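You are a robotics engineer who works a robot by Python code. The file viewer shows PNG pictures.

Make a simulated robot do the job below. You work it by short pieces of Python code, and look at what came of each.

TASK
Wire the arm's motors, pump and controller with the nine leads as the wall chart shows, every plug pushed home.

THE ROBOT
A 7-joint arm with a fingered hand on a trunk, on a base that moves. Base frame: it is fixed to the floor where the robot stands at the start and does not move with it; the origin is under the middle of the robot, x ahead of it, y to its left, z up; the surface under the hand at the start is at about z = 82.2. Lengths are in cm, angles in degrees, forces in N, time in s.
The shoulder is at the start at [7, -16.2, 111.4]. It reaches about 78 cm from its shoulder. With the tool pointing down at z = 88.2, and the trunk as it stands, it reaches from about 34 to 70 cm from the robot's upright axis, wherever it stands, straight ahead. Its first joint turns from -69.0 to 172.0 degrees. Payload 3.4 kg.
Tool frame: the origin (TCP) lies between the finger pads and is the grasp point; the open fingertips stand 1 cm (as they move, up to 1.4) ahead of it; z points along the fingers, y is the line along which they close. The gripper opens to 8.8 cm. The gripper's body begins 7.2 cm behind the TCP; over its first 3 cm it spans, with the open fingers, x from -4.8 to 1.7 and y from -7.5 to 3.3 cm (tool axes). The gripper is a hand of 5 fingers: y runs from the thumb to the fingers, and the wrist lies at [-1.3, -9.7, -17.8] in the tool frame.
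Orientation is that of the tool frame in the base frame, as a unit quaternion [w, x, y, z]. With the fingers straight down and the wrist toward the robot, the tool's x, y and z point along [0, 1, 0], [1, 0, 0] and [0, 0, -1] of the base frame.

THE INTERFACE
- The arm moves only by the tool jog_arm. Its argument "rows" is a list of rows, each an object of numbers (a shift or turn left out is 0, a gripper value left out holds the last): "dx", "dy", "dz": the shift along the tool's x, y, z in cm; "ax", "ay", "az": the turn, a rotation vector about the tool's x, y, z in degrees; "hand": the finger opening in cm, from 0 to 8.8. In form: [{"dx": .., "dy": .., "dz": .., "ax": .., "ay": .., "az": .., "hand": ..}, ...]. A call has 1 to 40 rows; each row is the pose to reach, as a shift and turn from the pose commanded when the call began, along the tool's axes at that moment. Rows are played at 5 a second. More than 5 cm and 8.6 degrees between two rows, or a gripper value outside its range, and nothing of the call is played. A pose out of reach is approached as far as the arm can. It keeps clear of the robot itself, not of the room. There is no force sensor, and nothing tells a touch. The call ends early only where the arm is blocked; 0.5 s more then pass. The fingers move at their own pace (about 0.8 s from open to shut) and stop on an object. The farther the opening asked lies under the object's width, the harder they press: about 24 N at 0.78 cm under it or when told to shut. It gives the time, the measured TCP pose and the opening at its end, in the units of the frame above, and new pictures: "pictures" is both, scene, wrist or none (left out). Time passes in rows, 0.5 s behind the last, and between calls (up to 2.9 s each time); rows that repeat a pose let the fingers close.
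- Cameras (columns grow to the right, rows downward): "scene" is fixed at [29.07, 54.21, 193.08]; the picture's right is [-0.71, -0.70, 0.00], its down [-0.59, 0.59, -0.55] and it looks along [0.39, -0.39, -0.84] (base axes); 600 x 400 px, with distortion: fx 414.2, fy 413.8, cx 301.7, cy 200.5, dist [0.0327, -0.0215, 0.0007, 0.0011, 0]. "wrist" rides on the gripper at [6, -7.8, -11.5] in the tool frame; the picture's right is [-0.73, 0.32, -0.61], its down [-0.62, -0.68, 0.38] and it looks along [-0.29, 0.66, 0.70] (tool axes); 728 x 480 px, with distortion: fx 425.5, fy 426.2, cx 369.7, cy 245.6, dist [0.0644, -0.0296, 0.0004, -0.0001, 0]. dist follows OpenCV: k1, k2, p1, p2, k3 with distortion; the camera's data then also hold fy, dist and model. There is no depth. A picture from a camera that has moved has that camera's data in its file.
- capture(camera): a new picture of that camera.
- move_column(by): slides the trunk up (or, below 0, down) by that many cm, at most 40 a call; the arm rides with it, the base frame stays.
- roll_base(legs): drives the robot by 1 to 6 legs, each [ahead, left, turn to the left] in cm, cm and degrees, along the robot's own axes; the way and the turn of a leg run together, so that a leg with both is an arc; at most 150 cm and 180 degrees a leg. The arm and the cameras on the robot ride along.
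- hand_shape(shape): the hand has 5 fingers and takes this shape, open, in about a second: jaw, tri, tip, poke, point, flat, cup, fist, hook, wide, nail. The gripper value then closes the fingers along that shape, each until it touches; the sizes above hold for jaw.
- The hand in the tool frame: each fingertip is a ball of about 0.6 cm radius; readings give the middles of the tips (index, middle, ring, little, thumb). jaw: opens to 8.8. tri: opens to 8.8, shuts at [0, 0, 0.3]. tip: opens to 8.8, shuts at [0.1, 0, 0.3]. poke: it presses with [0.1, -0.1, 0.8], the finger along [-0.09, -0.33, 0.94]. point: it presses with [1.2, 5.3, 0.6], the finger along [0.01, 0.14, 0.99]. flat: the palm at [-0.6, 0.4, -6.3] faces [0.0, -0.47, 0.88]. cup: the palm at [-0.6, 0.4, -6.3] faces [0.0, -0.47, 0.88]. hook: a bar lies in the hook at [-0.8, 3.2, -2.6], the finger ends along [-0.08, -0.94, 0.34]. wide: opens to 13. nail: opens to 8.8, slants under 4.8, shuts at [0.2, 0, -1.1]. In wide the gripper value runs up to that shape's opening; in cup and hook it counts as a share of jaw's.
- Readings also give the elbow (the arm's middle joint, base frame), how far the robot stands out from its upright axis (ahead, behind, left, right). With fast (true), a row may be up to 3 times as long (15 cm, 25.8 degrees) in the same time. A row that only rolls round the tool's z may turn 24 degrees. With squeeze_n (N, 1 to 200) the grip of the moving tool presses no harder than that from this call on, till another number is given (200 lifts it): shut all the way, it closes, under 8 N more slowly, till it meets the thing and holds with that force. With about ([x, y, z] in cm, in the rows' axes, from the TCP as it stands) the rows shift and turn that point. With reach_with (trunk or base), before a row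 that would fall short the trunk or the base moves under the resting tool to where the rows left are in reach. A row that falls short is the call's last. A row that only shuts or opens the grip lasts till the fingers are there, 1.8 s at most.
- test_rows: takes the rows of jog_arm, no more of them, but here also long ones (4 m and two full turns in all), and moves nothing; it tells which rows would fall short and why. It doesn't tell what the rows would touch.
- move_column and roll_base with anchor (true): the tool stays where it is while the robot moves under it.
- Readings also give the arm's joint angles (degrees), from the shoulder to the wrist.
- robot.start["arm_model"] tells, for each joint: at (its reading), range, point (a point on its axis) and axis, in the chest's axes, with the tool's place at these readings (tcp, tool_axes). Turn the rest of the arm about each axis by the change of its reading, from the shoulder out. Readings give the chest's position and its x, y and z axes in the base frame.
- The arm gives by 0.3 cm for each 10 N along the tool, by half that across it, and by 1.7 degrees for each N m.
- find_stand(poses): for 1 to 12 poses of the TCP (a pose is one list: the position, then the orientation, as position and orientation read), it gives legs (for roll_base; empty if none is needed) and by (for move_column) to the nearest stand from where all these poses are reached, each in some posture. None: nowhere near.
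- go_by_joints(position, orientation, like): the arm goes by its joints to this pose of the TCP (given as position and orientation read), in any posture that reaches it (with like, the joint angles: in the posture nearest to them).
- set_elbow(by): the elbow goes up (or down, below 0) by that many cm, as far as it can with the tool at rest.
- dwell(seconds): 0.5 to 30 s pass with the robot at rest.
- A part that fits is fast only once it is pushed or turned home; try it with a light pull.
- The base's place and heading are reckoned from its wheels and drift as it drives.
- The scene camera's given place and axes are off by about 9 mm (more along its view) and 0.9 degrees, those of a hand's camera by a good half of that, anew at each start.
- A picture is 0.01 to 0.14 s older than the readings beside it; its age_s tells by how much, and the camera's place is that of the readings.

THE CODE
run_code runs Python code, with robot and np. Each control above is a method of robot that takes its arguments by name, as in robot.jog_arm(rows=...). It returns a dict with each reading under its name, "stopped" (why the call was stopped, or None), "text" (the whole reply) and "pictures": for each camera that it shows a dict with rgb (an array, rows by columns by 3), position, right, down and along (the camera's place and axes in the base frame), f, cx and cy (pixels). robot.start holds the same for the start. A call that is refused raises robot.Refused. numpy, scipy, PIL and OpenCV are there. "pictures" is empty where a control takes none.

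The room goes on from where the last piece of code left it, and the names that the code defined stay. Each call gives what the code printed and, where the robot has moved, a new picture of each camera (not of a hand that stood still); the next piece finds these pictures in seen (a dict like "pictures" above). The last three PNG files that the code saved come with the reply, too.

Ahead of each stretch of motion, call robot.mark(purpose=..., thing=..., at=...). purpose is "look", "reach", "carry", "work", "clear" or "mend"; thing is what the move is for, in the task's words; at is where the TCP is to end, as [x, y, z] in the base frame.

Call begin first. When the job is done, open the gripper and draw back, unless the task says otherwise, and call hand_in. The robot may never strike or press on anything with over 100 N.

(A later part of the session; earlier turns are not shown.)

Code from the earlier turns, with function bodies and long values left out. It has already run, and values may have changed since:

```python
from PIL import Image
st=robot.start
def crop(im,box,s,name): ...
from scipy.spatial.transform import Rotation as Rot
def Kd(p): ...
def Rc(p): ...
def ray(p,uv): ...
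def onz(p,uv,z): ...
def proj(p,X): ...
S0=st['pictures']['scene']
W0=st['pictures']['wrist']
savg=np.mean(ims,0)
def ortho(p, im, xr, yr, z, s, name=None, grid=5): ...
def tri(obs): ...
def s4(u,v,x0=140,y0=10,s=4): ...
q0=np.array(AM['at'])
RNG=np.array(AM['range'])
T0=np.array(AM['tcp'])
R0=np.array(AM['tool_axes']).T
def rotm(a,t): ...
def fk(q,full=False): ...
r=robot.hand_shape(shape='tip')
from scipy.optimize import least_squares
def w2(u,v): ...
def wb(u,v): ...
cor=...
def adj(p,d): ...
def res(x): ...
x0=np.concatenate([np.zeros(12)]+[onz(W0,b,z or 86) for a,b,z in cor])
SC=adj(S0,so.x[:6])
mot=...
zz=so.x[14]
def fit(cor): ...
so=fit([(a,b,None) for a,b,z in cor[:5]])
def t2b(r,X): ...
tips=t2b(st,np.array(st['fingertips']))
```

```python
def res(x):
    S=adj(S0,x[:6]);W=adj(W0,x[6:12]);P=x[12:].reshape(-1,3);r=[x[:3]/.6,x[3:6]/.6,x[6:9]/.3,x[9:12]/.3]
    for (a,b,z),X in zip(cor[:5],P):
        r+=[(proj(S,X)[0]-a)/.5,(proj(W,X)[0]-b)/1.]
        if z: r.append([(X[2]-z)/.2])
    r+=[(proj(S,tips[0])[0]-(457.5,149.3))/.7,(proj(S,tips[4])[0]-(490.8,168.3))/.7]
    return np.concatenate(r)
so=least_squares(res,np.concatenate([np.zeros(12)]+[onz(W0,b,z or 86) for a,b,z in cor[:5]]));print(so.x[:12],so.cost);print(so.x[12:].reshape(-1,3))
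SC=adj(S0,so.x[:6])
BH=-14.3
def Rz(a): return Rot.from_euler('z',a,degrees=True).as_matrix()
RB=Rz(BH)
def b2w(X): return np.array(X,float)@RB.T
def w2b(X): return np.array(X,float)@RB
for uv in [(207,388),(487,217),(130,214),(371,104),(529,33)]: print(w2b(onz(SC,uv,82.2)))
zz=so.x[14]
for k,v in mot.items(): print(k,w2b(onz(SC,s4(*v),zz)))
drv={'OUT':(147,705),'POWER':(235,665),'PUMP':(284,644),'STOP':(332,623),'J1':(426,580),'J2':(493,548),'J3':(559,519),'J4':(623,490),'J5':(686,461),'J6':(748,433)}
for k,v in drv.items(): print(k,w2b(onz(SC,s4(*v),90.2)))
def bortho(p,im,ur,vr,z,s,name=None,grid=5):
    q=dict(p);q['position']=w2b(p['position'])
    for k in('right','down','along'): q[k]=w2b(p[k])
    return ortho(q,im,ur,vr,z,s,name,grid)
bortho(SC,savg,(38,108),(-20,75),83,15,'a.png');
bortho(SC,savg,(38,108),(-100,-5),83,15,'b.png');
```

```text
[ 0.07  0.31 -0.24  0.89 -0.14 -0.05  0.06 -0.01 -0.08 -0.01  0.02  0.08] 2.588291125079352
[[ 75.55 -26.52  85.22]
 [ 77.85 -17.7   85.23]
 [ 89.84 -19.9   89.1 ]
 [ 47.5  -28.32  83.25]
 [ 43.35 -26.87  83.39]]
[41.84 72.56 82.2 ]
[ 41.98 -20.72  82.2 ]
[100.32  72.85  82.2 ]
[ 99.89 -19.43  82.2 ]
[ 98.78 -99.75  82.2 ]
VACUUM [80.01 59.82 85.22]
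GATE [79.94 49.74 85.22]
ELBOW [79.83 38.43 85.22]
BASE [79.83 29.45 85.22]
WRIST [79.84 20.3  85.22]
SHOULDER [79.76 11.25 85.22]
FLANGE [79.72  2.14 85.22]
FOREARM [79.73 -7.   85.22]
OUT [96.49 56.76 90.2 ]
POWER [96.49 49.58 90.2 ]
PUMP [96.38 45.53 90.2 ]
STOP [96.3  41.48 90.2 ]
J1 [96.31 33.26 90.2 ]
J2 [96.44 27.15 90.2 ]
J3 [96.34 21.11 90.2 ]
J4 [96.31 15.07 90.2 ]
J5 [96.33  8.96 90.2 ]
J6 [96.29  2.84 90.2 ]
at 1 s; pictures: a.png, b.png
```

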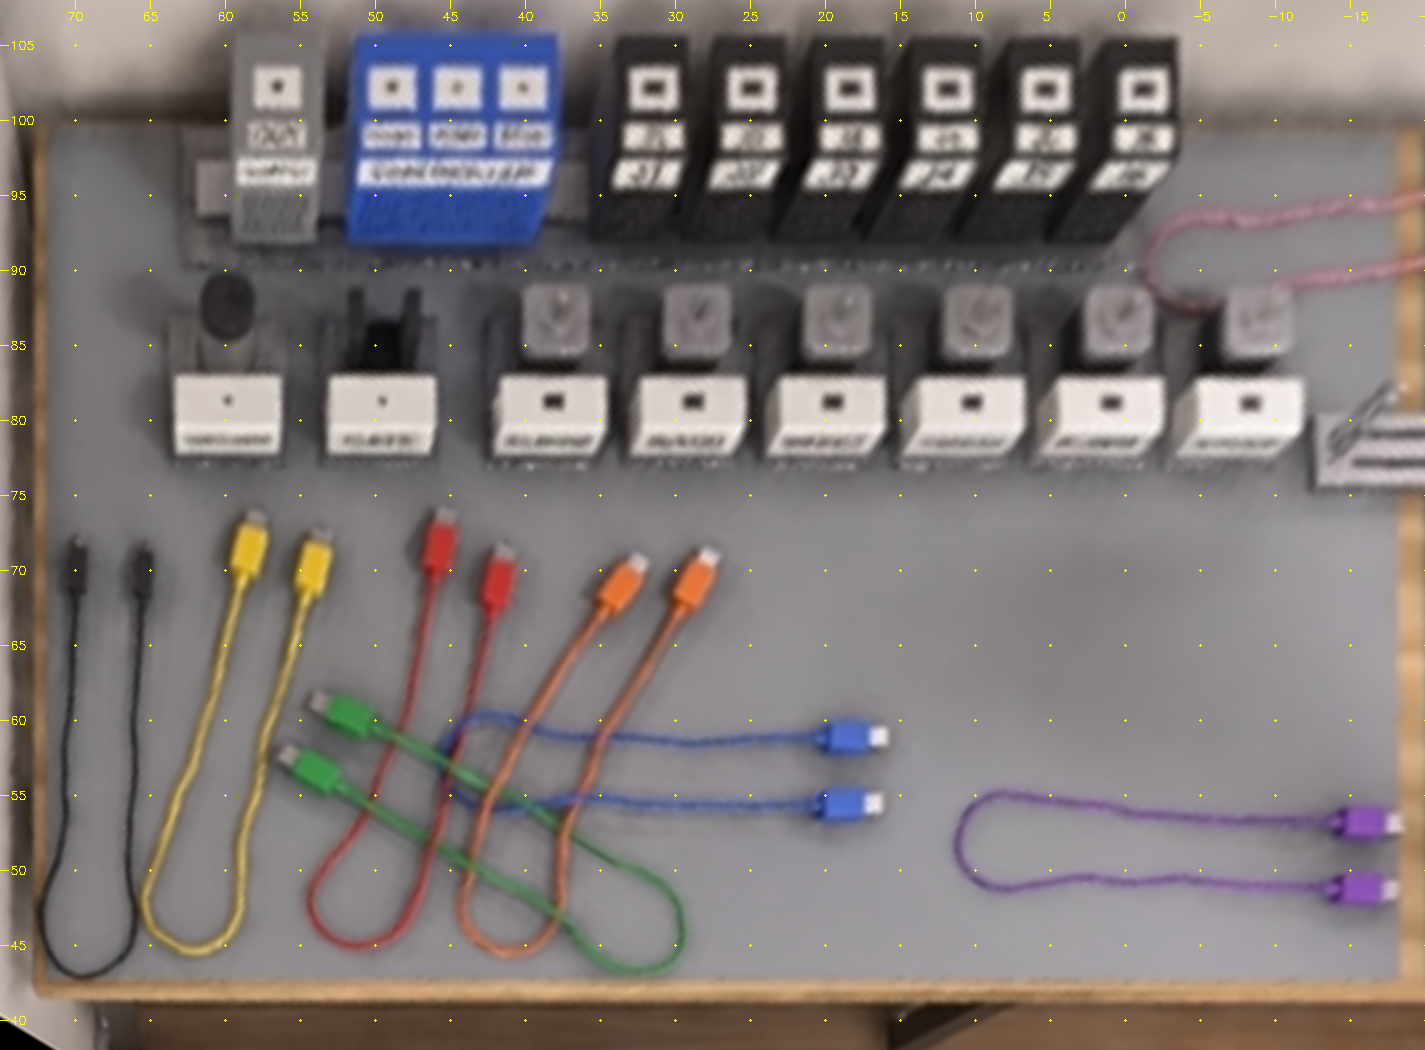

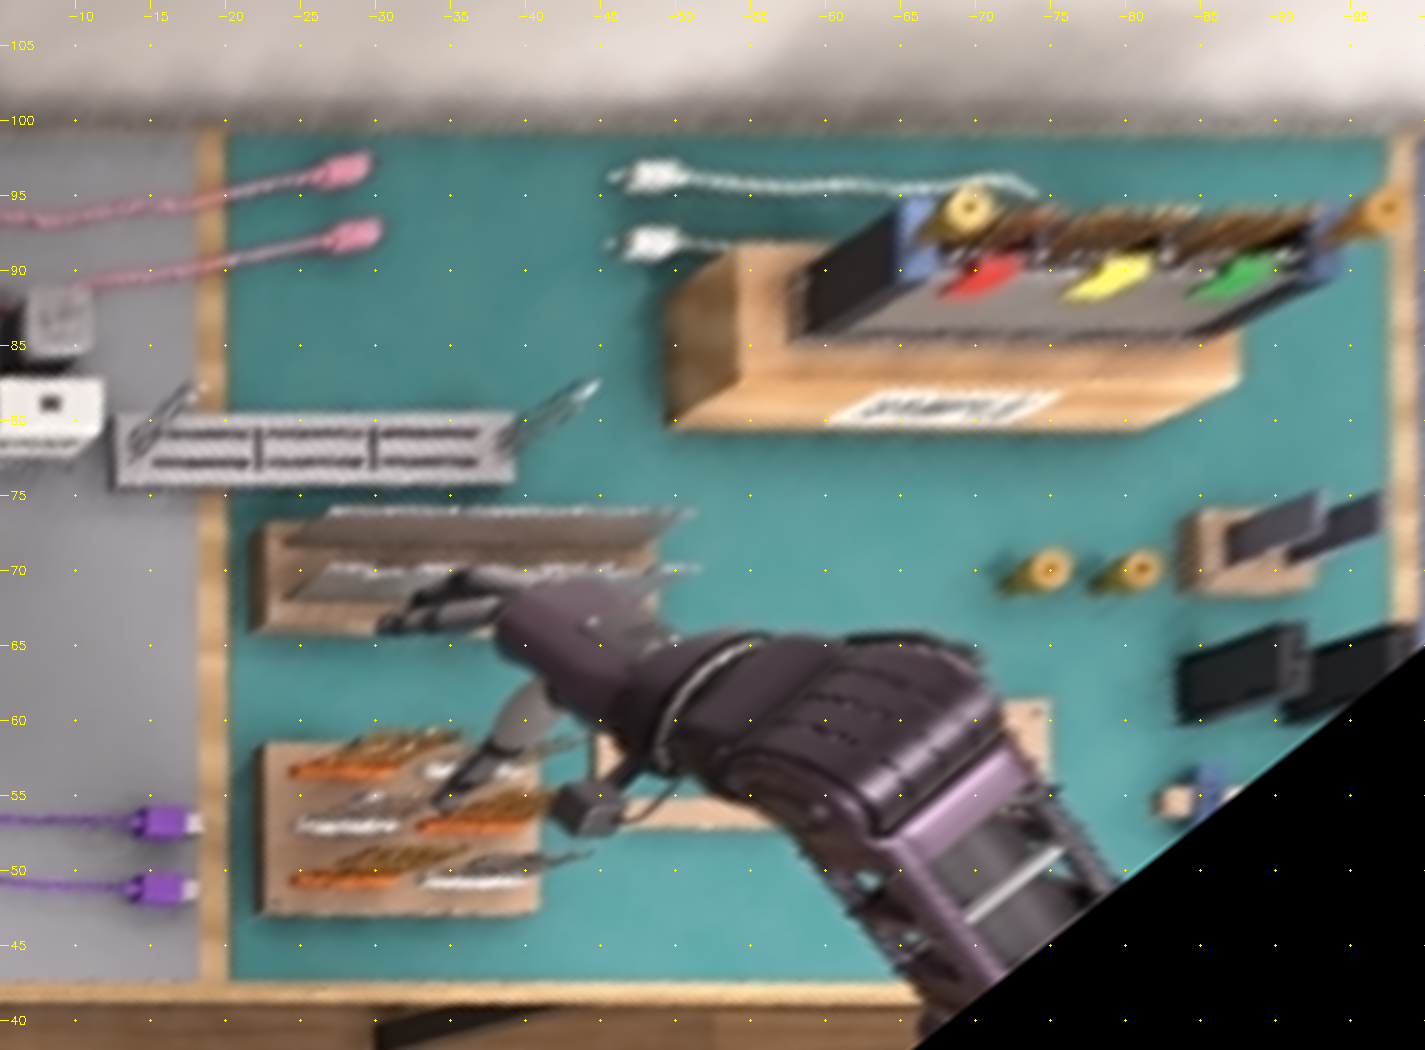

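```python
SH=np.array([6.97,-15.94,0.03]);EL=np.array([2.86,0,-30.89]);FA=np.array([-2.85,0,-26.12]);WT=np.array([-1.26,-9.69,-17.78])
RT0=np.array([[0,.8,-.6],[1,0,0],[0,-.6,-.8]])
def Ry(a): return Rot.from_euler('y',a,degrees=True).as_matrix()
def Rx(a): return Rot.from_euler('x',a,degrees=True).as_matrix()
q4s=np.arange(12.5,146,.25);d4=np.array([np.linalg.norm(EL+Ry(-a)@FA) for a in q4s])
SW=np.arange(-180,180,5.)
def ikall(p,R,sw=SW):
    # chest frame; returns (2,n,7) joints, elbow (n,3)
    W=p+R@WT;d=W-SH;L=np.linalg.norm(d)
    if L>d4[0] or L<d4[-1]: return None
    q4=np.interp(-L,-d4,q4s);R4=Ry(-q4);w=EL+R4@FA;w/=np.linalg.norm(w)
    e=EL-w*(EL@w);e/=np.linalg.norm(e);A=np.stack([w,e,np.cross(w,e)],1)
    n=d/L;dn=np.array([0,0,-1.]);dn=dn-n*(dn@n);dn/=np.linalg.norm(dn);sd=np.cross(n,dn)
    s=np.radians(sw)[:,None];ee=np.cos(s)*dn+np.sin(s)*sd
    B=np.stack([np.tile(n,(len(sw),1)),ee,np.cross(n,ee)],2);Rs=B@A.T
    e3=-Rot.from_matrix(Rs).as_euler('YXZ',degrees=True)
    Rw=np.transpose(Rs@R4,(0,2,1))@(R@RT0.T)
    w3=-Rot.from_matrix(Rw).as_euler('ZYZ',degrees=True)
    wr=lambda a:(a+180)%360-180
    w3b=np.stack([wr(w3[:,0]+180),-w3[:,1],wr(w3[:,2]+180)],1)
    e3b=np.stack([wr(e3[:,0]+180),wr(180-e3[:,1]),wr(e3[:,2]+180)],1)
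    Q=np.array([np.concatenate([a,np.full((len(sw),1),q4),b],1) for a in(e3,e3b) for b in(w3,w3b)])
    return Q,SH+Rs@EL
def marg(Q):
    return np.minimum(Q-RNG[:,0],RNG[:,1]-Q).min(-1)
import warnings;warnings.filterwarnings('ignore')
Q,E=ikall(T0,R0);i=np.unravel_index(np.abs(Q-q0).sum(-1).argmin(),Q.shape[:2]);print(Q[i],SW[i[1]],i)
def pickR(nose,th,opt):
    a=np.array([np.cos(np.radians(nose)),np.sin(np.radians(nose)),0]);d=np.array([0,0,-1.]);t=np.radians(th)
    z=np.sin(t)*a+np.cos(t)*d;x=(np.cos(t)*a-np.sin(t)*d)*(1 if opt=='A' else -1)
    return np.stack([x,np.cross(z,x),z],1)
def insR(head,th,opt):
    # head: heading in which the fingers point
    f=np.array([np.cos(np.radians(head)),np.sin(np.radians(head)),0]);a=np.array([0,0,-1.]);t=np.radians(th)
    z=np.sin(t)*a+np.cos(t)*f;x=(np.cos(t)*a-np.sin(t)*f)*(1 if opt=='A' else -1)
    return np.stack([x,np.cross(z,x),z],1)
def tochest(stand,p,R):
    u,v,h,z=stand;M=Rz(h);return M.T@(np.array(p,float)-[u,v,z]),M.T@R
def best(stand,p,R):
    o=ikall(*tochest(stand,p,R))
    if o is None: return -99,None,None
    Q,E=o;m=marg(Q);m=np.where((E[:,2]+stand[3]>97)&((E[:,1]<-14)|(E[:,0]>25)),m,-90);i=np.unravel_index(m.argmax(),m.shape);return m[i],Q[i],SW[i[1]]
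PL={'black':((70,67,83),0),'yellow':((71,56,83),-14),'red':((70,44,83),-10),'orange':((69,31,83),-35),'green':((58,53,83),62),'blue':((57,18.6,83),-90),'purple':((51,-16,83),-90),'pink':((94,-28,83),-80),'white':((94,-48,83),90)}
SK={'VACUUM':(80,59.8,85.2),'GATE':(80,49.7,85.2),'ELBOW':(79.8,38.4,85.2),'BASE':(79.8,29.4,85.2),'WRIST':(79.8,20.3,85.2),'SHOULDER':(79.8,11.25,85.2),'FLANGE':(79.8,2.1,85.2),'FOREARM':(79.8,-7,85.2),
'OUT':(96.4,56.8,90.2),'POWER':(96.4,49.6,90.2),'PUMP':(96.4,45.5,90.2),'STOP':(96.4,41.5,90.2),'J1':(96.4,33.3,90.2),'J2':(96.4,27.2,90.2),'J3':(96.4,21.1,90.2),'J4':(96.4,15.1,90.2),'J5':(96.4,9,90.2),'J6':(96.4,2.8,90.2)}
TH=40
def scan(poses,us=(22,27),vs=range(-30,50,10),hs=(-30,-15,0,15,30),zs=(111,120,130,138),top=4):
    out=[]
    for u in us:
     for v in vs:
      for h in hs:
       for z in zs:
        s=(u,v,h,z);ms=[]
        for p,R in poses:
            ms.append(best(s,p,R)[0])
            if ms[-1]<0: break
        out.append((min(ms),s))
    out.sort(key=lambda a:-a[0]);return out[:top]
for c,d,m in [('purple','J6','FLANGE'),('blue','J5','WRIST'),('orange','J2','SHOULDER'),('green','J4','FOREARM'),('yellow','J3','ELBOW')]:
    for opt in 'AB':
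        poses=[(np.add(SK[d],(0,0,2)),insR(0,TH,opt)),(np.add(SK[m],(0,0,2)),insR(0,TH,opt)),(PL[c][0],pickR(PL[c][1],TH,opt))]
        o=scan(poses,top=2);print(c,opt,o)
        for p,R in poses: print('    ',best(o[0][1],p,R))
```

```text
[ 81.49  74.6  -60.76 118.55  72.98 -82.36  41.95] -75.0 (np.int64(0), np.int64(21))
purple A [(np.float64(32.45799579841398), (22, 30, 30, 111)), (np.float64(27.59846033410487), (27, 30, 30, 120))]
     (np.float64(32.45799579841398), array([  92.85,   78.5 , -113.84,   45.05,  -13.25,   48.54,   35.06]), np.float64(-110.0))
     (np.float64(38.18770412203304), array([ 45.61, 108.81, -87.92,  95.12,  22.97,  28.  ,  -2.94]), np.float64(-130.0))
     (np.float64(32.96568826938379), array([  66.09,   17.56,  110.65,  111.03, -102.95,  -47.7 ,  106.78]), np.float64(80.0))
purple B [(np.float64(33.54197268042702), (27, 40, 15, 130)), (np.float64(32.1791570273103), (22, 40, 30, 130))]
     (np.float64(41.242281882093344), array([ 30.12,  20.02,  23.15,  52.23, -36.64, -39.76, 113.05]), np.float64(-5.0))
     (np.float64(36.06135435659897), array([ -4.72,  13.06,  28.58,  88.56, -26.71, -43.33, 112.4 ]), np.float64(-20.0))
     (np.float64(33.54197268042702), array([-31.56,  10.54,  63.39,  85.77,  46.9 , -29.84, -71.93]), np.float64(-50.0))
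blue A [(np.float64(10.879589422172032), (27, 30, 30, 130)), (np.float64(9.733933781853967), (22, 40, 30, 111))]
     (np.float64(49.894642466337956), array([ 29.35,  69.22, -60.58,  52.93,  -2.09,  31.11,  10.96]), np.float64(-110.0))
     (np.float64(43.573503873513914), array([ 28.51,  75.62, -87.52, 100.43, -69.58, -28.43,  79.31]), np.float64(-130.0))
     (np.float64(10.879589422172032), array([  66.99,   35.91, -135.2 ,   90.7 ,  108.32,  -70.12,  -89.72]), np.float64(-130.0))
blue B [(np.float64(24.73399144025074), (27, 40, 30, 138)), (np.float64(21.036443073012364), (27, 40, 15, 130))]
     (np.float64(40.55192422521521), array([ 23.97,  19.94,  45.  ,  42.55, -59.41, -28.58, 130.01]), np.float64(5.0))
     (np.float64(27.832095916677574), array([ -8.45,   5.48,  17.2 ,  81.04, 125.41,  53.17, -30.38]), np.float64(-15.0))
     (np.float64(24.73399144025074), array([-37.9 ,   3.45,   3.83, 100.26, -55.33, -56.27,  46.03]), np.float64(-35.0))
orange A [(np.float64(4.007219611257355), (27, 40, 30, 138)), (np.float64(1.0516340753616475), (22, 40, 30, 130))]
     (np.float64(38.45316609155681), array([  49.49,   52.89, -107.9 ,   40.45,   50.17,   32.94,  -19.74]), np.float64(-135.0))
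     (np.float64(37.96517633256797), array([-17.4 ,  55.51, -19.71,  49.18,   1.47,  43.03, -15.2 ]), np.float64(-115.0))
     (np.float64(4.007219611257355), array([  57.3 ,   16.63, -142.01,   66.08,   79.09,  -76.99, -119.19]), np.float64(-135.0))
orange B [(np.float64(30.567147325451522), (27, 40, 30, 138)), (np.float64(29.529086274476377), (22, 40, 30, 130))]
     (np.float64(30.567147325451522), array([ 27.31,   7.57,  22.37,  46.97, 114.1 ,  50.11, -32.94]), np.float64(5.0))
     (np.float64(31.91692120001818), array([-11.05,   8.97,  29.79,  78.15, 132.08,  40.73, -37.24]), np.float64(-25.0))
     (np.float64(42.93697018720004), array([-21.28,  36.23, -28.35,  94.89, -45.51, -38.06,  39.36]), np.float64(-75.0))
green A [(np.float64(13.664044230169011), (22, 30, 30, 130)), (np.float64(8.82036826445146), (27, 30, 30, 130))]
     (np.float64(35.76816131614687), array([  60.94,   56.95, -110.03,   37.77,   29.47,   34.23,    1.99]), np.float64(-130.0))
     (np.float64(19.673987809564977), array([ -4.7 ,  64.66, -30.94,  28.82,   1.61,  61.33,  -3.98]), np.float64(-120.0))
     (np.float64(13.664044230169011), array([ -1.26,   1.23, -44.19,  90.87, -48.88, -67.34, 126.83]), np.float64(0.0))
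green B [(np.float64(38.861326746819664), (27, 40, 30, 138)), (np.float64(38.45818915063865), (22, 40, 30, 130))]
     (np.float64(38.861326746819664), array([ 22.31,  15.86,  33.66,  48.63, 122.36,  38.26, -44.03]), np.float64(0.0))
     (np.float64(46.70127957937216), array([ -6.72,  23.99,  53.42,  48.7 , -29.81, -11.62, 119.48]), np.float64(-30.0))
     (np.float64(60.80057546726927), array([ 25.51,  40.1 , -84.05,  83.2 , -59.01,  17.56,  28.97]), np.float64(-90.0))
yellow A [(np.float64(-3.931122759089334), (27, 40, 30, 111)), (np.float64(-4.768132491667018), (27, 40, 30, 120))]
     (np.float64(53.62935863563814), array([ 21.19,  89.69, -33.92,  82.33, -44.05,  27.37,  63.81]), np.float64(-100.0))
     (np.float64(11.22613268437371), array([  74.14,   86.61, -102.  ,  132.77,    6.61,  -33.88,   15.24]), np.float64(-105.0))
     (np.float64(-3.931122759089334), array([ 106.24,  -16.  , -150.93,   84.  ,  116.31,  -83.22, -136.13]), np.float64(-155.0))
yellow B [(np.float64(9.02938552280581), (27, 40, 30, 138)), (np.float64(5.190041443024526), (22, 40, 30, 130))]
     (np.float64(35.210816665103714), array([ 23.54,  12.21,  25.89,  49.93, 120.17,  45.47, -38.39]), np.float64(0.0))
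     (np.float64(9.02938552280581), array([  6.03,  -3.32,  -2.75,  67.62, -65.19, -71.97, 161.69]), np.float64(5.0))
     (np.float64(42.059777600685095), array([ 11.33,  19.06, -53.57,  76.86, -32.54, -38.59,  20.15]), np.float64(-40.0))
at 1 s; pictures: none, as the robot has not moved
```

```python
def best(stand,p,R,lo=-120,hi=15):
    sw=np.arange(lo,hi+1,5.)
    o=ikall(*tochest(stand,p,R),sw=sw)
    if o is None: return -99,None,None
    Q,E=o;Q=Q[:2];Q=np.where((Q[0,:,5]<0)[:,None],Q[0],Q[1]);m=marg(Q);m=np.where((E[:,2]+stand[3]>97)&((E[:,1]<-14)|(E[:,0]>25)),m,-90);i=m.argmax();return m[i],Q[i],sw[i]
poses={}
for c,d,m in [('purple','J6','FLANGE'),('blue','J5','WRIST'),('orange','J2','SHOULDER'),('green','J4','FOREARM'),('yellow','J3','ELBOW'),('red','J1','BASE')]:
    opt='A' if c=='green' else 'B'
    poses[d]=(np.add(SK[d],(0,0,2)),insR(0,TH,opt));poses[m]=(np.add(SK[m],(0,0,2)),insR(0,TH,opt));poses[c]=(PL[c][0],pickR(PL[c][1],TH,opt))
o=scan(list(poses.values()),us=(22,26,30),vs=(32,38,44),hs=(0,15,30,45,60),zs=(120,128,136,143),top=8)
print(o)
for k,(p,R) in poses.items(): print(k,best(o[0][1],p,R))
for z in (80,90,100,110): print(onz(SC,(525,350),z),onz(SC,(580,285),z))
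```

```text
[(np.float64(-0.1915140321056441), (22, 32, 15, 120)), (np.float64(-0.7821500977293567), (22, 44, 60, 120)), (np.float64(-0.8860839921371166), (30, 32, 15, 136)), (np.float64(-1.7661412556881686), (30, 32, 0, 128)), (np.float64(-2.051392536848141), (30, 44, 45, 120)), (np.float64(-2.2686447502690186), (22, 44, 45, 120)), (np.float64(-2.8978302234948785), (26, 44, 45, 120)), (np.float64(-3.4645390861419543), (26, 32, 0, 120))]
J6 (np.float64(29.713320938599622), array([ 44.13,   8.59,  29.04,  59.28, -47.13, -51.29, 101.31]), np.float64(15.0))
FLANGE (np.float64(-0.1915140321056441), array([  78.22,   64.98, -123.18,  103.33,   14.86,  -81.19, -164.16]), np.float64(-120.0))
purple (np.float64(22.16299205548907), array([-43.84,  13.95,  50.85, 119.28,  15.74, -47.35, -22.6 ]), np.float64(-60.0))
J5 (np.float64(25.161806872501593), array([ 43.87,   3.23,  23.93,  60.92, -52.43, -55.84, 107.69]), np.float64(15.0))
WRIST (np.float64(-15.599089771190876), array([  83.96,   33.17, -129.84,  100.16,   35.87,  -96.6 , -149.77]), np.float64(-120.0))
blue (np.float64(-30.611943753399572), array([  79.58,   25.76, -142.34,  131.7 ,   39.76, -111.61,  126.68]), np.float64(-120.0))
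J2 (np.float64(13.610052389704029), array([ 52.56,  -9.39,  10.76,  42.17, -67.91, -66.2 , 132.83]), np.float64(15.0))
SHOULDER (np.float64(-10.47760725764067), array([  82.37,   49.66, -128.38,  104.65,   24.45,  -91.48, -156.01]), np.float64(-120.0))
orange (np.float64(7.491574305451508), array([ 22.78,  40.63, -59.9 , 121.01,  -8.62, -73.51,  15.85]), np.float64(-60.0))
J4 (np.float64(42.26792421362634), array([  58.64,   47.14,  -58.1 ,   46.96,  119.46,  -38.73, -125.19]), np.float64(-75.0))
FOREARM (np.float64(22.728964473406172), array([   2.58,   63.19,    0.24,   56.07,  126.76,  -58.27, -148.61]), np.float64(-75.0))
green (np.float64(-10.777565438779021), array([  82.23,  -13.64, -138.89,  106.97,   30.48,  -91.78, -156.9 ]), np.float64(-120.0))
J3 (np.float64(17.486121567277998), array([ 47.47,  -5.51,  14.29,  53.38, -62.8 , -63.36, 122.75]), np.float64(15.0))
ELBOW (np.float64(-15.96879740263357), array([  82.17,    1.09, -128.65,   72.71,   54.33,  -96.97, -151.93]), np.float64(-120.0))
yellow (np.float64(24.568408240292847), array([  75.85,    3.13, -119.06,   85.14,   14.21,  -56.43,   49.88]), np.float64(-105.0))
J1 (-99, None, None)
BASE (np.float64(-16.895863730046088), array([  83.98,   16.91, -129.41,   89.76,   46.46,  -97.9 , -148.01]), np.float64(-120.0))
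red (np.float64(24.591240265131255), array([  74.61,   26.71, -119.62,  108.21,    0.92,  -56.41,   47.67]), np.float64(-105.0))
[ 7.6  -3.75 80.  ] [  5.57 -30.63  80.  ]
[ 9.51  1.42 90.  ] [  7.66 -23.08  90.  ]
[ 11.42   6.58 100.  ] [  9.75 -15.53 100.  ]
[ 13.33  11.74 110.  ] [ 11.84  -7.99 110.  ]
at 1 s; pictures: none, as the robot has not moved
```

```python
def best(stand,p,R,lo=-120,hi=15,br=-1):
    sw=np.arange(lo,hi+1,5.)
    o=ikall(*tochest(stand,p,R),sw=sw)
    if o is None: return -99,None,None
    Q,E=o;Q=Q[:2];Q=np.where((Q[0,:,5]*br>0)[:,None],Q[0],Q[1]);m=marg(Q);m=np.where((E[:,2]+stand[3]>97)&((E[:,1]<-14)|(E[:,0]>25)),m,-90);i=m.argmax();return m[i],Q[i],sw[i]
poses['J4']=(np.add(SK['J4'],(0,0,2)),insR(0,TH,'B'));poses['FOREARM']=(np.add(SK['FOREARM'],(0,0,2)),insR(0,TH,'B'));poses['green']=(PL['green'][0],pickR(62,TH,'B'))
out=[]
for u in (18,23,28):
  for v in (32,38,44):
    for h in (0,15,30,45):
      for z in (120,128,136,143):
        s=(u,v,h,z);ms=np.array([best(s,p,R)[0] for p,R in poses.values()]);out.append((np.minimum(ms,15).sum(),s,ms))
out.sort(key=lambda a:-a[0]);print(list(poses))
for o in out[:12]: print(o[1],o[2].round())
for k,(p,R) in poses.items(): print(k,best(out[0][1],p,R))
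```

```text
['J6', 'FLANGE', 'purple', 'J5', 'WRIST', 'blue', 'J2', 'SHOULDER', 'orange', 'J4', 'FOREARM', 'green', 'J3', 'ELBOW', 'yellow', 'J1', 'BASE', 'red']
(28, 44, 30, 136) [32. 42. 41. 48. 29. 22. 30. 33. 40. 41. 45. 34. 35. 11. 43. 26. 21. 46.]
(23, 44, 45, 128) [36. 43. 34. 47. 26. 17. 31. 34. 26. 41. 52. 35. 36. 10. 35. 26. 19. 30.]
(23, 44, 30, 128) [36. 41. 37. 46. 25. 21. 29. 33. 29. 39. 53. 40. 34.  7. 35. 24. 19. 33.]
(28, 38, 45, 136) [49. 33. 28. 44. 23. 20. 30. 27. 31. 38. 42. 44. 34.  6. 40. 26. 19. 44.]
(23, 38, 45, 128) [47. 37. 28. 41. 21. 16. 26. 29. 26. 36. 45. 37. 31.  2. 34. 21. 15. 30.]
(28, 44, 30, 128) [46. 39. 34. 39. 23. 17. 24. 31. 24. 34. 48. 32. 28.  2. 33. 20. 14. 26.]
(23, 32, 45, 136) [36. 34. 24. 44. 24. 13. 24. 29. 40. 40. 42. 41. 33.  7. 40. 10. 18. 50.]
(28, 38, 30, 136) [47. 36. 30. 41. 24. 21. 26. 31. 41. 35. 44. 45. 30.  1. 38. 22. 16. 48.]
(18, 32, 45, 128) [37. 35. 26. 41. 21.  7. 26. 28. 33. 36. 44. 50. 31.  7. 35. 23. 16. 40.]
(23, 44, 15, 128) [13. 40. 41. 37. 24. 22. 26. 31. 33. 35. 51. 45. 30. -0. 35. 22. 16. 39.]
(28, 44, 15, 128) [42. 38. 37. 36. 22. 19. 21. 30. 26. 31. 48. 38. 25. -2. 33. 18. 13. 31.]
(28, 44, 45, 128) [47. 36. 31. 42. 23.  7. 28. 31. 20. 37. 45. 28. 33.  3. 29. 23. 16. 24.]
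J6 (np.float64(31.96315696073797), array([ 15.79,  38.91,  21.62,  33.96, -32.49, -26.74, 137.66]), np.float64(-35.0))
FLANGE (np.float64(41.68105671829231), array([-15.87,  18.68,  42.85,  70.33, -29.63, -27.18, 129.3 ]), np.float64(-40.0))
purple (np.float64(40.79565388801365), array([ -23.82,   17.8 ,   98.8 ,   43.97,   79.41,  -35.39, -130.86]), np.float64(-30.0))
J5 (np.float64(47.644634268367355), array([ 16.75,  25.02,  38.6 ,  49.64, -40.98, -32.76, 122.89]), np.float64(-10.0))
WRIST (np.float64(28.82697126545066), array([-12.94,   5.83,  23.31,  88.08, -48.59, -50.45, 142.06]), np.float64(-20.0))
blue (np.float64(22.434757577425067), array([-43.57,   2.45,  11.05, 105.5 , -51.32, -50.51,  41.48]), np.float64(-65.0))
J2 (np.float64(30.390464960485023), array([ 21.6 ,   7.39,  27.96,  60.59, -58.55, -49.4 , 134.09]), np.float64(5.0))
SHOULDER (np.float64(33.415105883042656), array([-16.39,  12.62,  31.84,  82.64, -39.19, -40.7 , 138.58]), np.float64(-35.0))
orange (np.float64(39.769935080077076), array([-26.17,  46.03, -30.82, 100.67, -47.09, -41.23,  49.02]), np.float64(-100.0))
J4 (np.float64(41.11500696854294), array([ 17.26,  18.12,  35.76,  57.31, -45.97, -39.39, 125.24]), np.float64(-5.0))
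FOREARM (np.float64(45.117669274735576), array([-13.38,  30.45,  47.74,  47.12, -21.13, -11.58, 123.16]), np.float64(-45.0))
green (np.float64(34.08647387167727), array([  -0.87,   40.01,  -45.57,   92.57,   89.86,  -37.08, -137.91]), np.float64(-70.0))
J3 (np.float64(35.408235740167385), array([ 18.94,  12.41,  32.06,  60.68, -52.  , -44.7 , 129.1 ]), np.float64(0.0))
ELBOW (np.float64(11.20052713465573), array([ -1.12,  -2.96,   2.35,  80.95, -63.6 , -69.8 , 153.34]), np.float64(5.0))
yellow (np.float64(43.00270532239826), array([  0.87,  22.19, -42.25,  89.19, -28.84, -38.  ,   7.72]), np.float64(-35.0))
J1 (np.float64(25.89597458763686), array([ 25.41,   2.9 ,  24.26,  56.93, -65.44, -53.51, 140.1 ]), np.float64(10.0))
BASE (np.float64(20.82383674853439), array([ -8.07,   0.87,  12.96,  87.52, -57.34, -60.18, 147.14]), np.float64(-5.0))
red (np.float64(46.004814876942376), array([ -3.18,  46.61, -53.61,  98.  , -40.49, -33.26,  35.99]), np.float64(-85.0))
at 1 s; pictures: none, as the robot has not moved
```

```python
import pickle
LOG=[];PICS={}
def q2R(q): return Rot.from_quat(np.roll(q,-1)).as_matrix()
def pose(r=None):
    r=r or cur
    return w2b(r['position']),RB.T@q2R(r['orientation'])
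def upd(r,show=True):
    global cur
    cur=r;LOG.append({k:v for k,v in r.items() if k!='pictures'})
    p,R=pose()
    if show: print('t',r['clock'],'p',p,'w',r['gripper_width'],'q',r['joint angles'],'stop',r['stopped'])
    return r
def snap(name,n=3,cam='wrist'):
    ps=[robot.capture(camera=cam) for i in range(n)]
    P=dict(ps[-1]['pictures'][cam]);P['rgb']=np.mean([a['pictures'][cam]['rgb'] for a in ps],0).round().astype(np.uint8)
    P['tp'],P['tR']=pose();P['tips']=np.array(cur['fingertips']);P['base']=cur['robot x, y, heading']
    P['position']=w2b(P['position'])
    for k in('right','down','along'): P[k]=w2b(P[k])
    PICS[name]=P;Image.fromarray(P['rgb']).save('pic_'+name+'.jpg',quality=97);return P
cur=r
print(robot.capture(camera='wrist').keys())
snap('w0')
robot.mark(purpose='reach',thing='purple lead',at=[88,20,124])
upd(robot.move_column(by=22))
t=b2w((26,43,0))
upd(robot.roll_base(legs=[[t[0]+.16,t[1]-.05,30+BH]]))
print(cur['text'])
```

```text
dict_keys(['stopped', 'text', 'taken', 'pictures'])
t 4.1 p [ 52.56 -16.77 124.2 ] w 8.81 q [84.7, 75.0, -64.4, 118.4, 73.6, -81.4, 42.2] stop None
t 7.2 p [ 75.48  42.3  124.36] w 8.81 q [84.7, 75.0, -64.3, 118.3, 73.7, -81.3, 42.1] stop None
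clock: 7.2
position: [83.59, 22.35, 124.36]
orientation: [-0.002, 0.616, 0.788, 0.001]
gripper_width: 8.81
shape: tip
fingertips: [[0.08, 4.89, 0.21], [-0.64, -0.46, -3.86], [-2.13, -0.61, -4.71], [-3.04, -0.71, -5.15], [-0.07, -4.96, 0.1]]
joint angles: [84.7, 75.0, -64.3, 118.3, 73.7, -81.3, 42.1]
elbow: [59.24, -0.27, 133.39]
trunk travel left (down, up): [-81.8, 12.2]
robot x, y, heading: [31.37, 38.95, 14.2]
stands out: [52.3, 26.1, 26.1, 52.6]
chest position: [31.36, 39.09, 133.04]
chest axes: [[0.9704, 0.2415, 0.0006], [-0.2415, 0.9704, 0.0028], [0.0001, -0.0029, 1.0]]
at 7 s; pictures: scene, wrist
```

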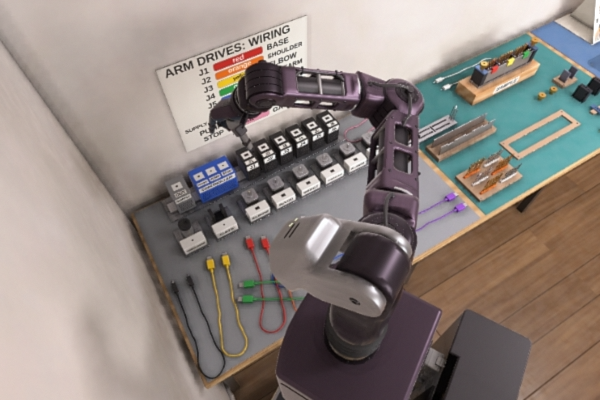

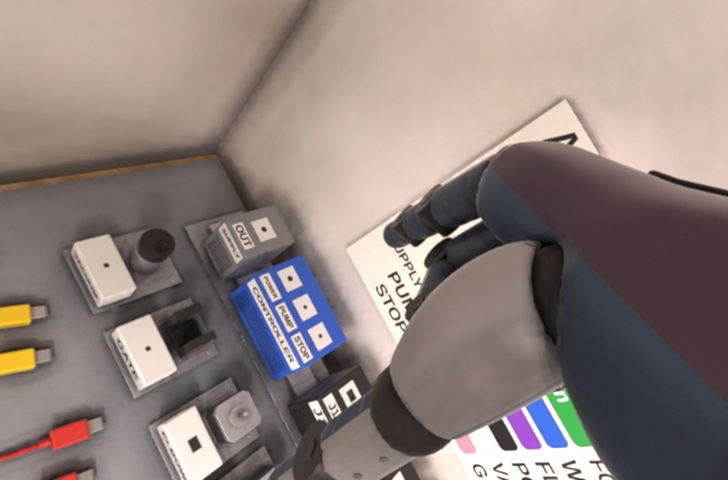

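```python
P=snap('w1');snap('s1',cam='scene')
def stand():
    x,y,h=cur['robot x, y, heading'];c=w2b(cur['chest position']);return (c[0],c[1],h-BH,c[2])
s=stand();print(s,list(poses))
for du,dv,dz in [(0,0,0),(0,0,-8),(0,0,-14),(5,-1,0),(7,-1,0),(9,-1,0),(7,-1,-5)]:
    s2=(s[0]+du,s[1]+dv,s[2],s[3]+dz);print((du,dv,dz),np.array([best(s2,p,R)[0] for p,R in poses.values()]).round())
ortho(P,P['rgb'],(62,104),(28,76),85.2,22,'a.png',grid=2);
ortho(P,P['rgb'],(86,104),(28,62),90.2,35,'b.png',grid=2);
```

```text
(np.float64(20.733141929587404), np.float64(45.62471397967975), 28.5, np.float64(133.04)) ['J6', 'FLANGE', 'purple', 'J5', 'WRIST', 'blue', 'J2', 'SHOULDER', 'orange', 'J4', 'FOREARM', 'green', 'J3', 'ELBOW', 'yellow', 'J1', 'BASE', 'red']
(0, 0, 0) [-99.  50.  46. -99.  31.  27.  29.  40.  45. -99.  21.  31.  28.  18.  46.  20.  25.  49.]
(0, 0, -8) [ 19.  39.  38.  42.  10.  17.  29.  23.  27.  39.  50.  38.  34. -15.  30.  24.  -4.  31.]
(0, 0, -14) [ 42.  25.  26.  35.  -5.  -3.  21.   9.  16.  29.  40.  27.  25. -19.  20.  17. -15.  20.]
(5, -1, 0) [29. 46. 40. 46. 29. 24. 30. 37. 38. 41. 50. 39. 35. 11. 42. 26. 22. 41.]
(7, -1, 0) [42. 44. 39. 45. 27. 21. 28. 36. 36. 39. 52. 41. 33.  9. 41. 25. 21. 39.]
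(9, -1, 0) [50. 42. 38. 43. 27. 18. 27. 35. 34. 36. 49. 42. 31.  7. 40. 23. 20. 37.]
(7, -1, -5) [47. 40. 35. 40. 24. 18. 24. 31. 24. 34. 49. 33. 29.  3. 34. 21. 15. 27.]
at 7 s; pictures: a.png, b.png
```

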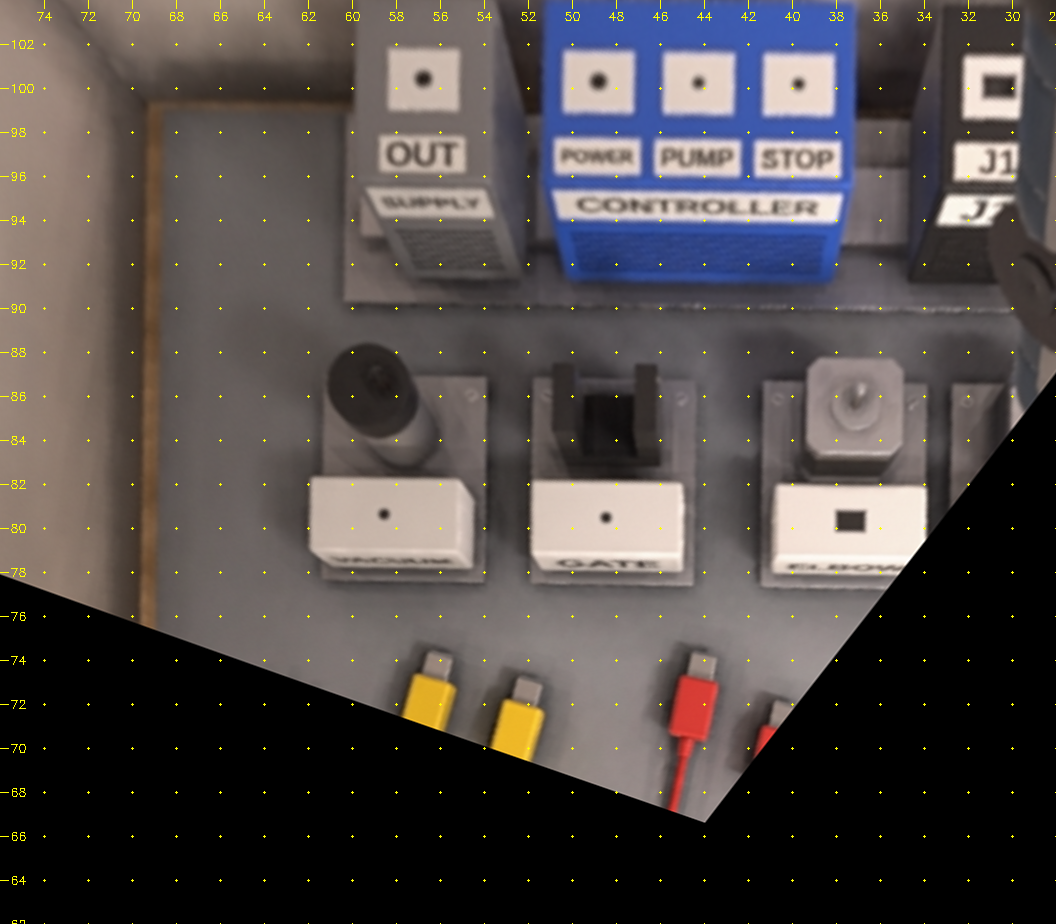

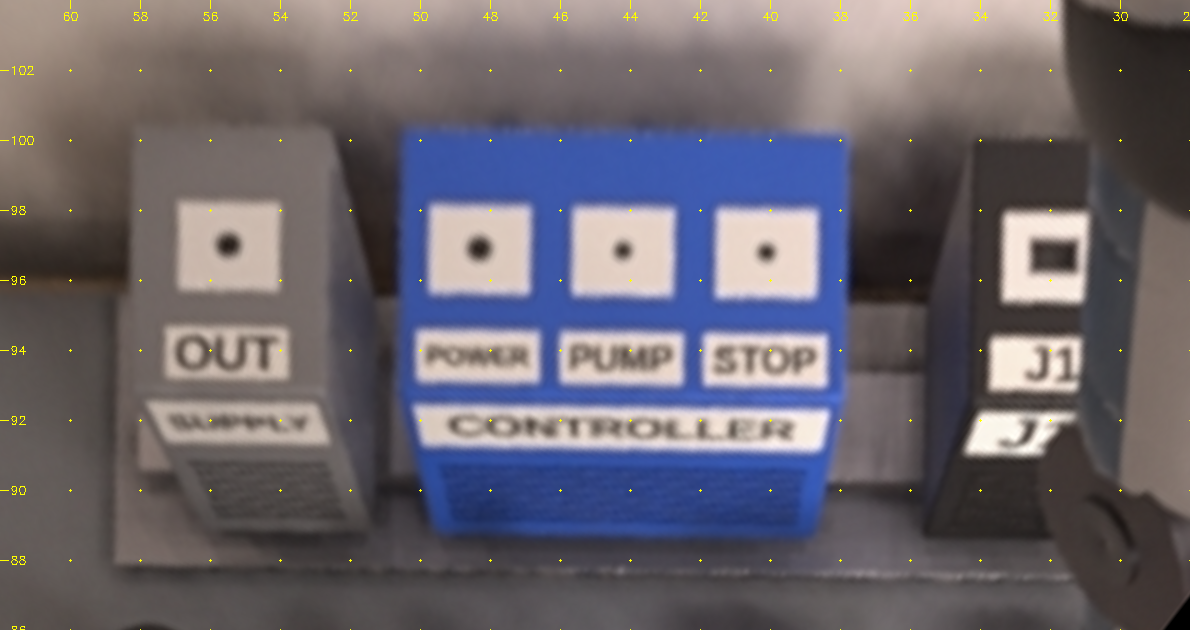

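```python
from scipy.spatial.transform import Slerp
from scipy.interpolate import CubicSpline
CMD=None
def setcmd(p=None,R=None):
    global CMD
    CMD=(pose() if p is None else (np.array(p,float),R))
def ang(A,B): return np.degrees(Rot.from_matrix(A.T@B).magnitude())
def mkpath(wps,step=3.5,astep=7.,start=None,ease=True):
    # wps: (p,R,hand or None); a smooth path, resampled to rows
    p0,Rr=start or CMD;P=[p0];RR=[Rr];H=[HAND]
    for w in wps: P.append(np.array(w[0],float));RR.append(w[1] if w[1] is not None else RR[-1]);H.append(w[2] if len(w)>2 and w[2] is not None else H[-1])
    P=np.array(P);c=[0]
    for i in range(1,len(P)): c.append(c[-1]+max(np.linalg.norm(P[i]-P[i-1])/step,ang(RR[i],RR[i-1])/astep,.05))
    c=np.array(c);n=max(1,int(np.ceil(c[-1]*(1.12 if ease else 1))));t=np.arange(1,n+1)/n
    if ease and n>3: t=t-0.35*np.sin(2*np.pi*t)/(2*np.pi)*0.6
    t=np.clip(t*c[-1],0,c[-1])
    from scipy.interpolate import PchipInterpolator as PC
    pp=PC(c,P)(t) if len(P)>2 else P[0]+np.outer(t/c[-1],P[1]-P[0])
    return list(zip(pp,Slerp(c,Rot.from_matrix(np.array(RR)))(t).as_matrix(),np.interp(t,c,H)))
def torows(path,start=None,hand=True):
    p0,Rr=start or CMD;rows=[]
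    for p,R,h in path:
        d=Rr.T@(p-p0);a=np.degrees(Rot.from_matrix(Rr.T@R).as_rotvec())
        row=dict(dx=d[0],dy=d[1],dz=d[2],ax=a[0],ay=a[1],az=a[2])
        if hand: row['hand']=h
        rows.append({k:round(float(v),3) for k,v in row.items()})
    return rows
HAND=8.8
def test(wps,**k):
    path=mkpath(wps,**k);print(len(path),'rows:',robot.test_rows(rows=torows(path[:40],hand=False))['text'])
def play(path,show=True,**kw):
    global HAND
    for i in range(0,len(path),40):
        seg=path[i:i+40];ch=any(abs(h-HAND)>1e-6 for _,_,h in seg)
        r=upd(robot.jog_arm(rows=torows(seg,hand=ch),**kw),show)
        HAND=seg[-1][2]
        if r['stopped']: print(r['text']);setcmd();return False
        setcmd(seg[-1][0],seg[-1][1])
    p,R=pose()
    if show: print('  err',p-CMD[0],np.degrees(Rot.from_matrix(R@CMD[1].T).as_rotvec()))
    return True
def go(wps,step=3.5,astep=7.,ease=True,**kw): return play(mkpath(wps,step,astep,ease=ease),**kw)
def mark(purpose,thing,p): robot.mark(purpose=purpose,thing=thing,at=[round(float(a),1) for a in b2w(p)])
mark('reach','purple lead',(53,-17,83))
upd(robot.roll_base(legs=[[4.8,-3.7,0]]));setcmd();print(stand())
snap('w2')
wp=[((70,14,108),pickR(-80,12,'B'),5.)]
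test(wp+[((54,-12,93),pickR(-91,40,'B'),3.6),((53,-17,83),pickR(-91,40,'B'))])
```

```text
t 8.6 p [ 81.76  41.37 124.27] w 8.81 q [84.8, 75.0, -64.3, 118.3, 73.7, -81.4, 42.1] stop None
(np.float64(26.922859523373454), np.float64(44.53995773555134), 28.200000000000003, np.float64(133.11))
26 rows: every row is in reach
fingertips at the last pose, as now bent (base frame): [[51.6, -30.7, 82.8], [47.0, -27.3, 86.4], [46.7, -27.8, 87.9], [46.5, -28.2, 89.0], [42.1, -28.1, 82.9]]
at 9 s; pictures: scene, wrist
```

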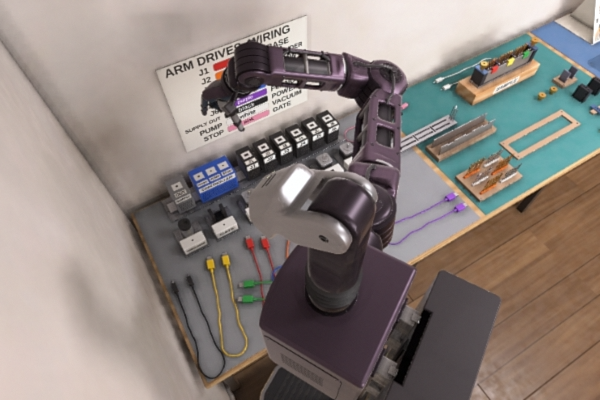

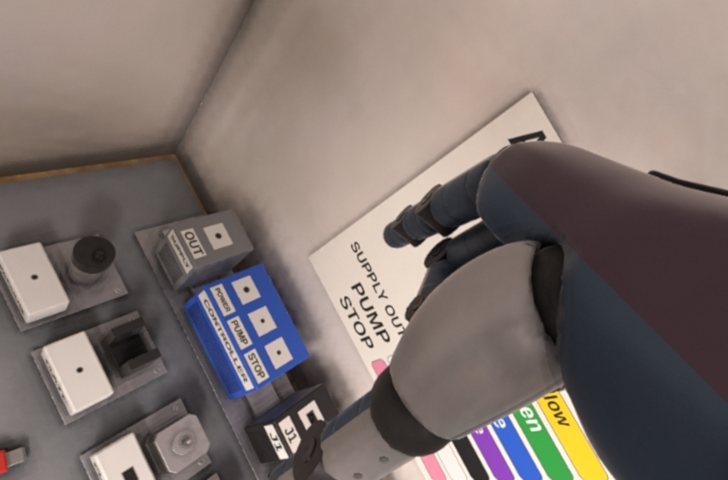

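```python
go([((72,20,112),pickR(-72,0,'B'),6.)]);snap('w3')
go([((63,0,101),pickR(-82,10,'B'),4.5)]);snap('w4')
go([((53,-13.5,90),pickR(-91,40,'B'),3.6)]);snap('w5')
print(cur['fingertips'])
Image.fromarray(PICS['w3']['rgb']).save('a.png');Image.fromarray(PICS['w4']['rgb']).save('b.png')
for k in ['w0','w1','w2','w3','w4','w5']:
    P=PICS[k];print(P['tR'].T@(P['position']-P['tp']),np.degrees(Rot.from_matrix(P['tR'].T@Rc(P)).as_rotvec()))
```

```text
t 11.6 p [ 71.78  19.89 112.13] w 6.13 q [76.0, 123.2, -90.5, 131.1, 70.9, -41.0, 27.6] stop None
  err [-0.22 -0.11  0.13] [ 0.35 -0.32  0.11]
t 13.8 p [ 62.66   0.24 101.31] w 4.46 q [73.9, 135.3, -121.2, 109.0, 67.1, -8.1, 7.6] stop None
  err [-0.34  0.24  0.31] [ 0.16 -0.36  0.07]
t 16.1 p [ 52.59 -13.42  89.9 ] w 3.69 q [106.2, 146.9, -145.9, 82.9, -42.1, -16.1, 77.8] stop None
  err [-0.41  0.08 -0.1 ] [ 0.41 -0.16  0.24]
[[-0.03, 2.42, 0.27], [-0.64, -0.27, -3.97], [-2.03, -0.55, -4.63], [-2.97, -0.66, -5.16], [-0.03, -2.42, 0.23]]
[  6.02  -7.8  -11.44] [-39.37  45.45 135.99]
[  5.91  -7.9  -11.45] [-39.36  45.66 135.96]
[  5.95  -8.   -11.5 ] [-39.48  45.72 136.1 ]
[  5.91  -7.73 -11.5 ] [-39.26  45.53 136.17]
[  6.02  -7.89 -11.28] [-39.44  45.78 136.19]
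[  6.09  -7.85 -11.48] [-39.44  45.57 136.09]
at 16 s; pictures: scene, wrist, a.png, b.png
```

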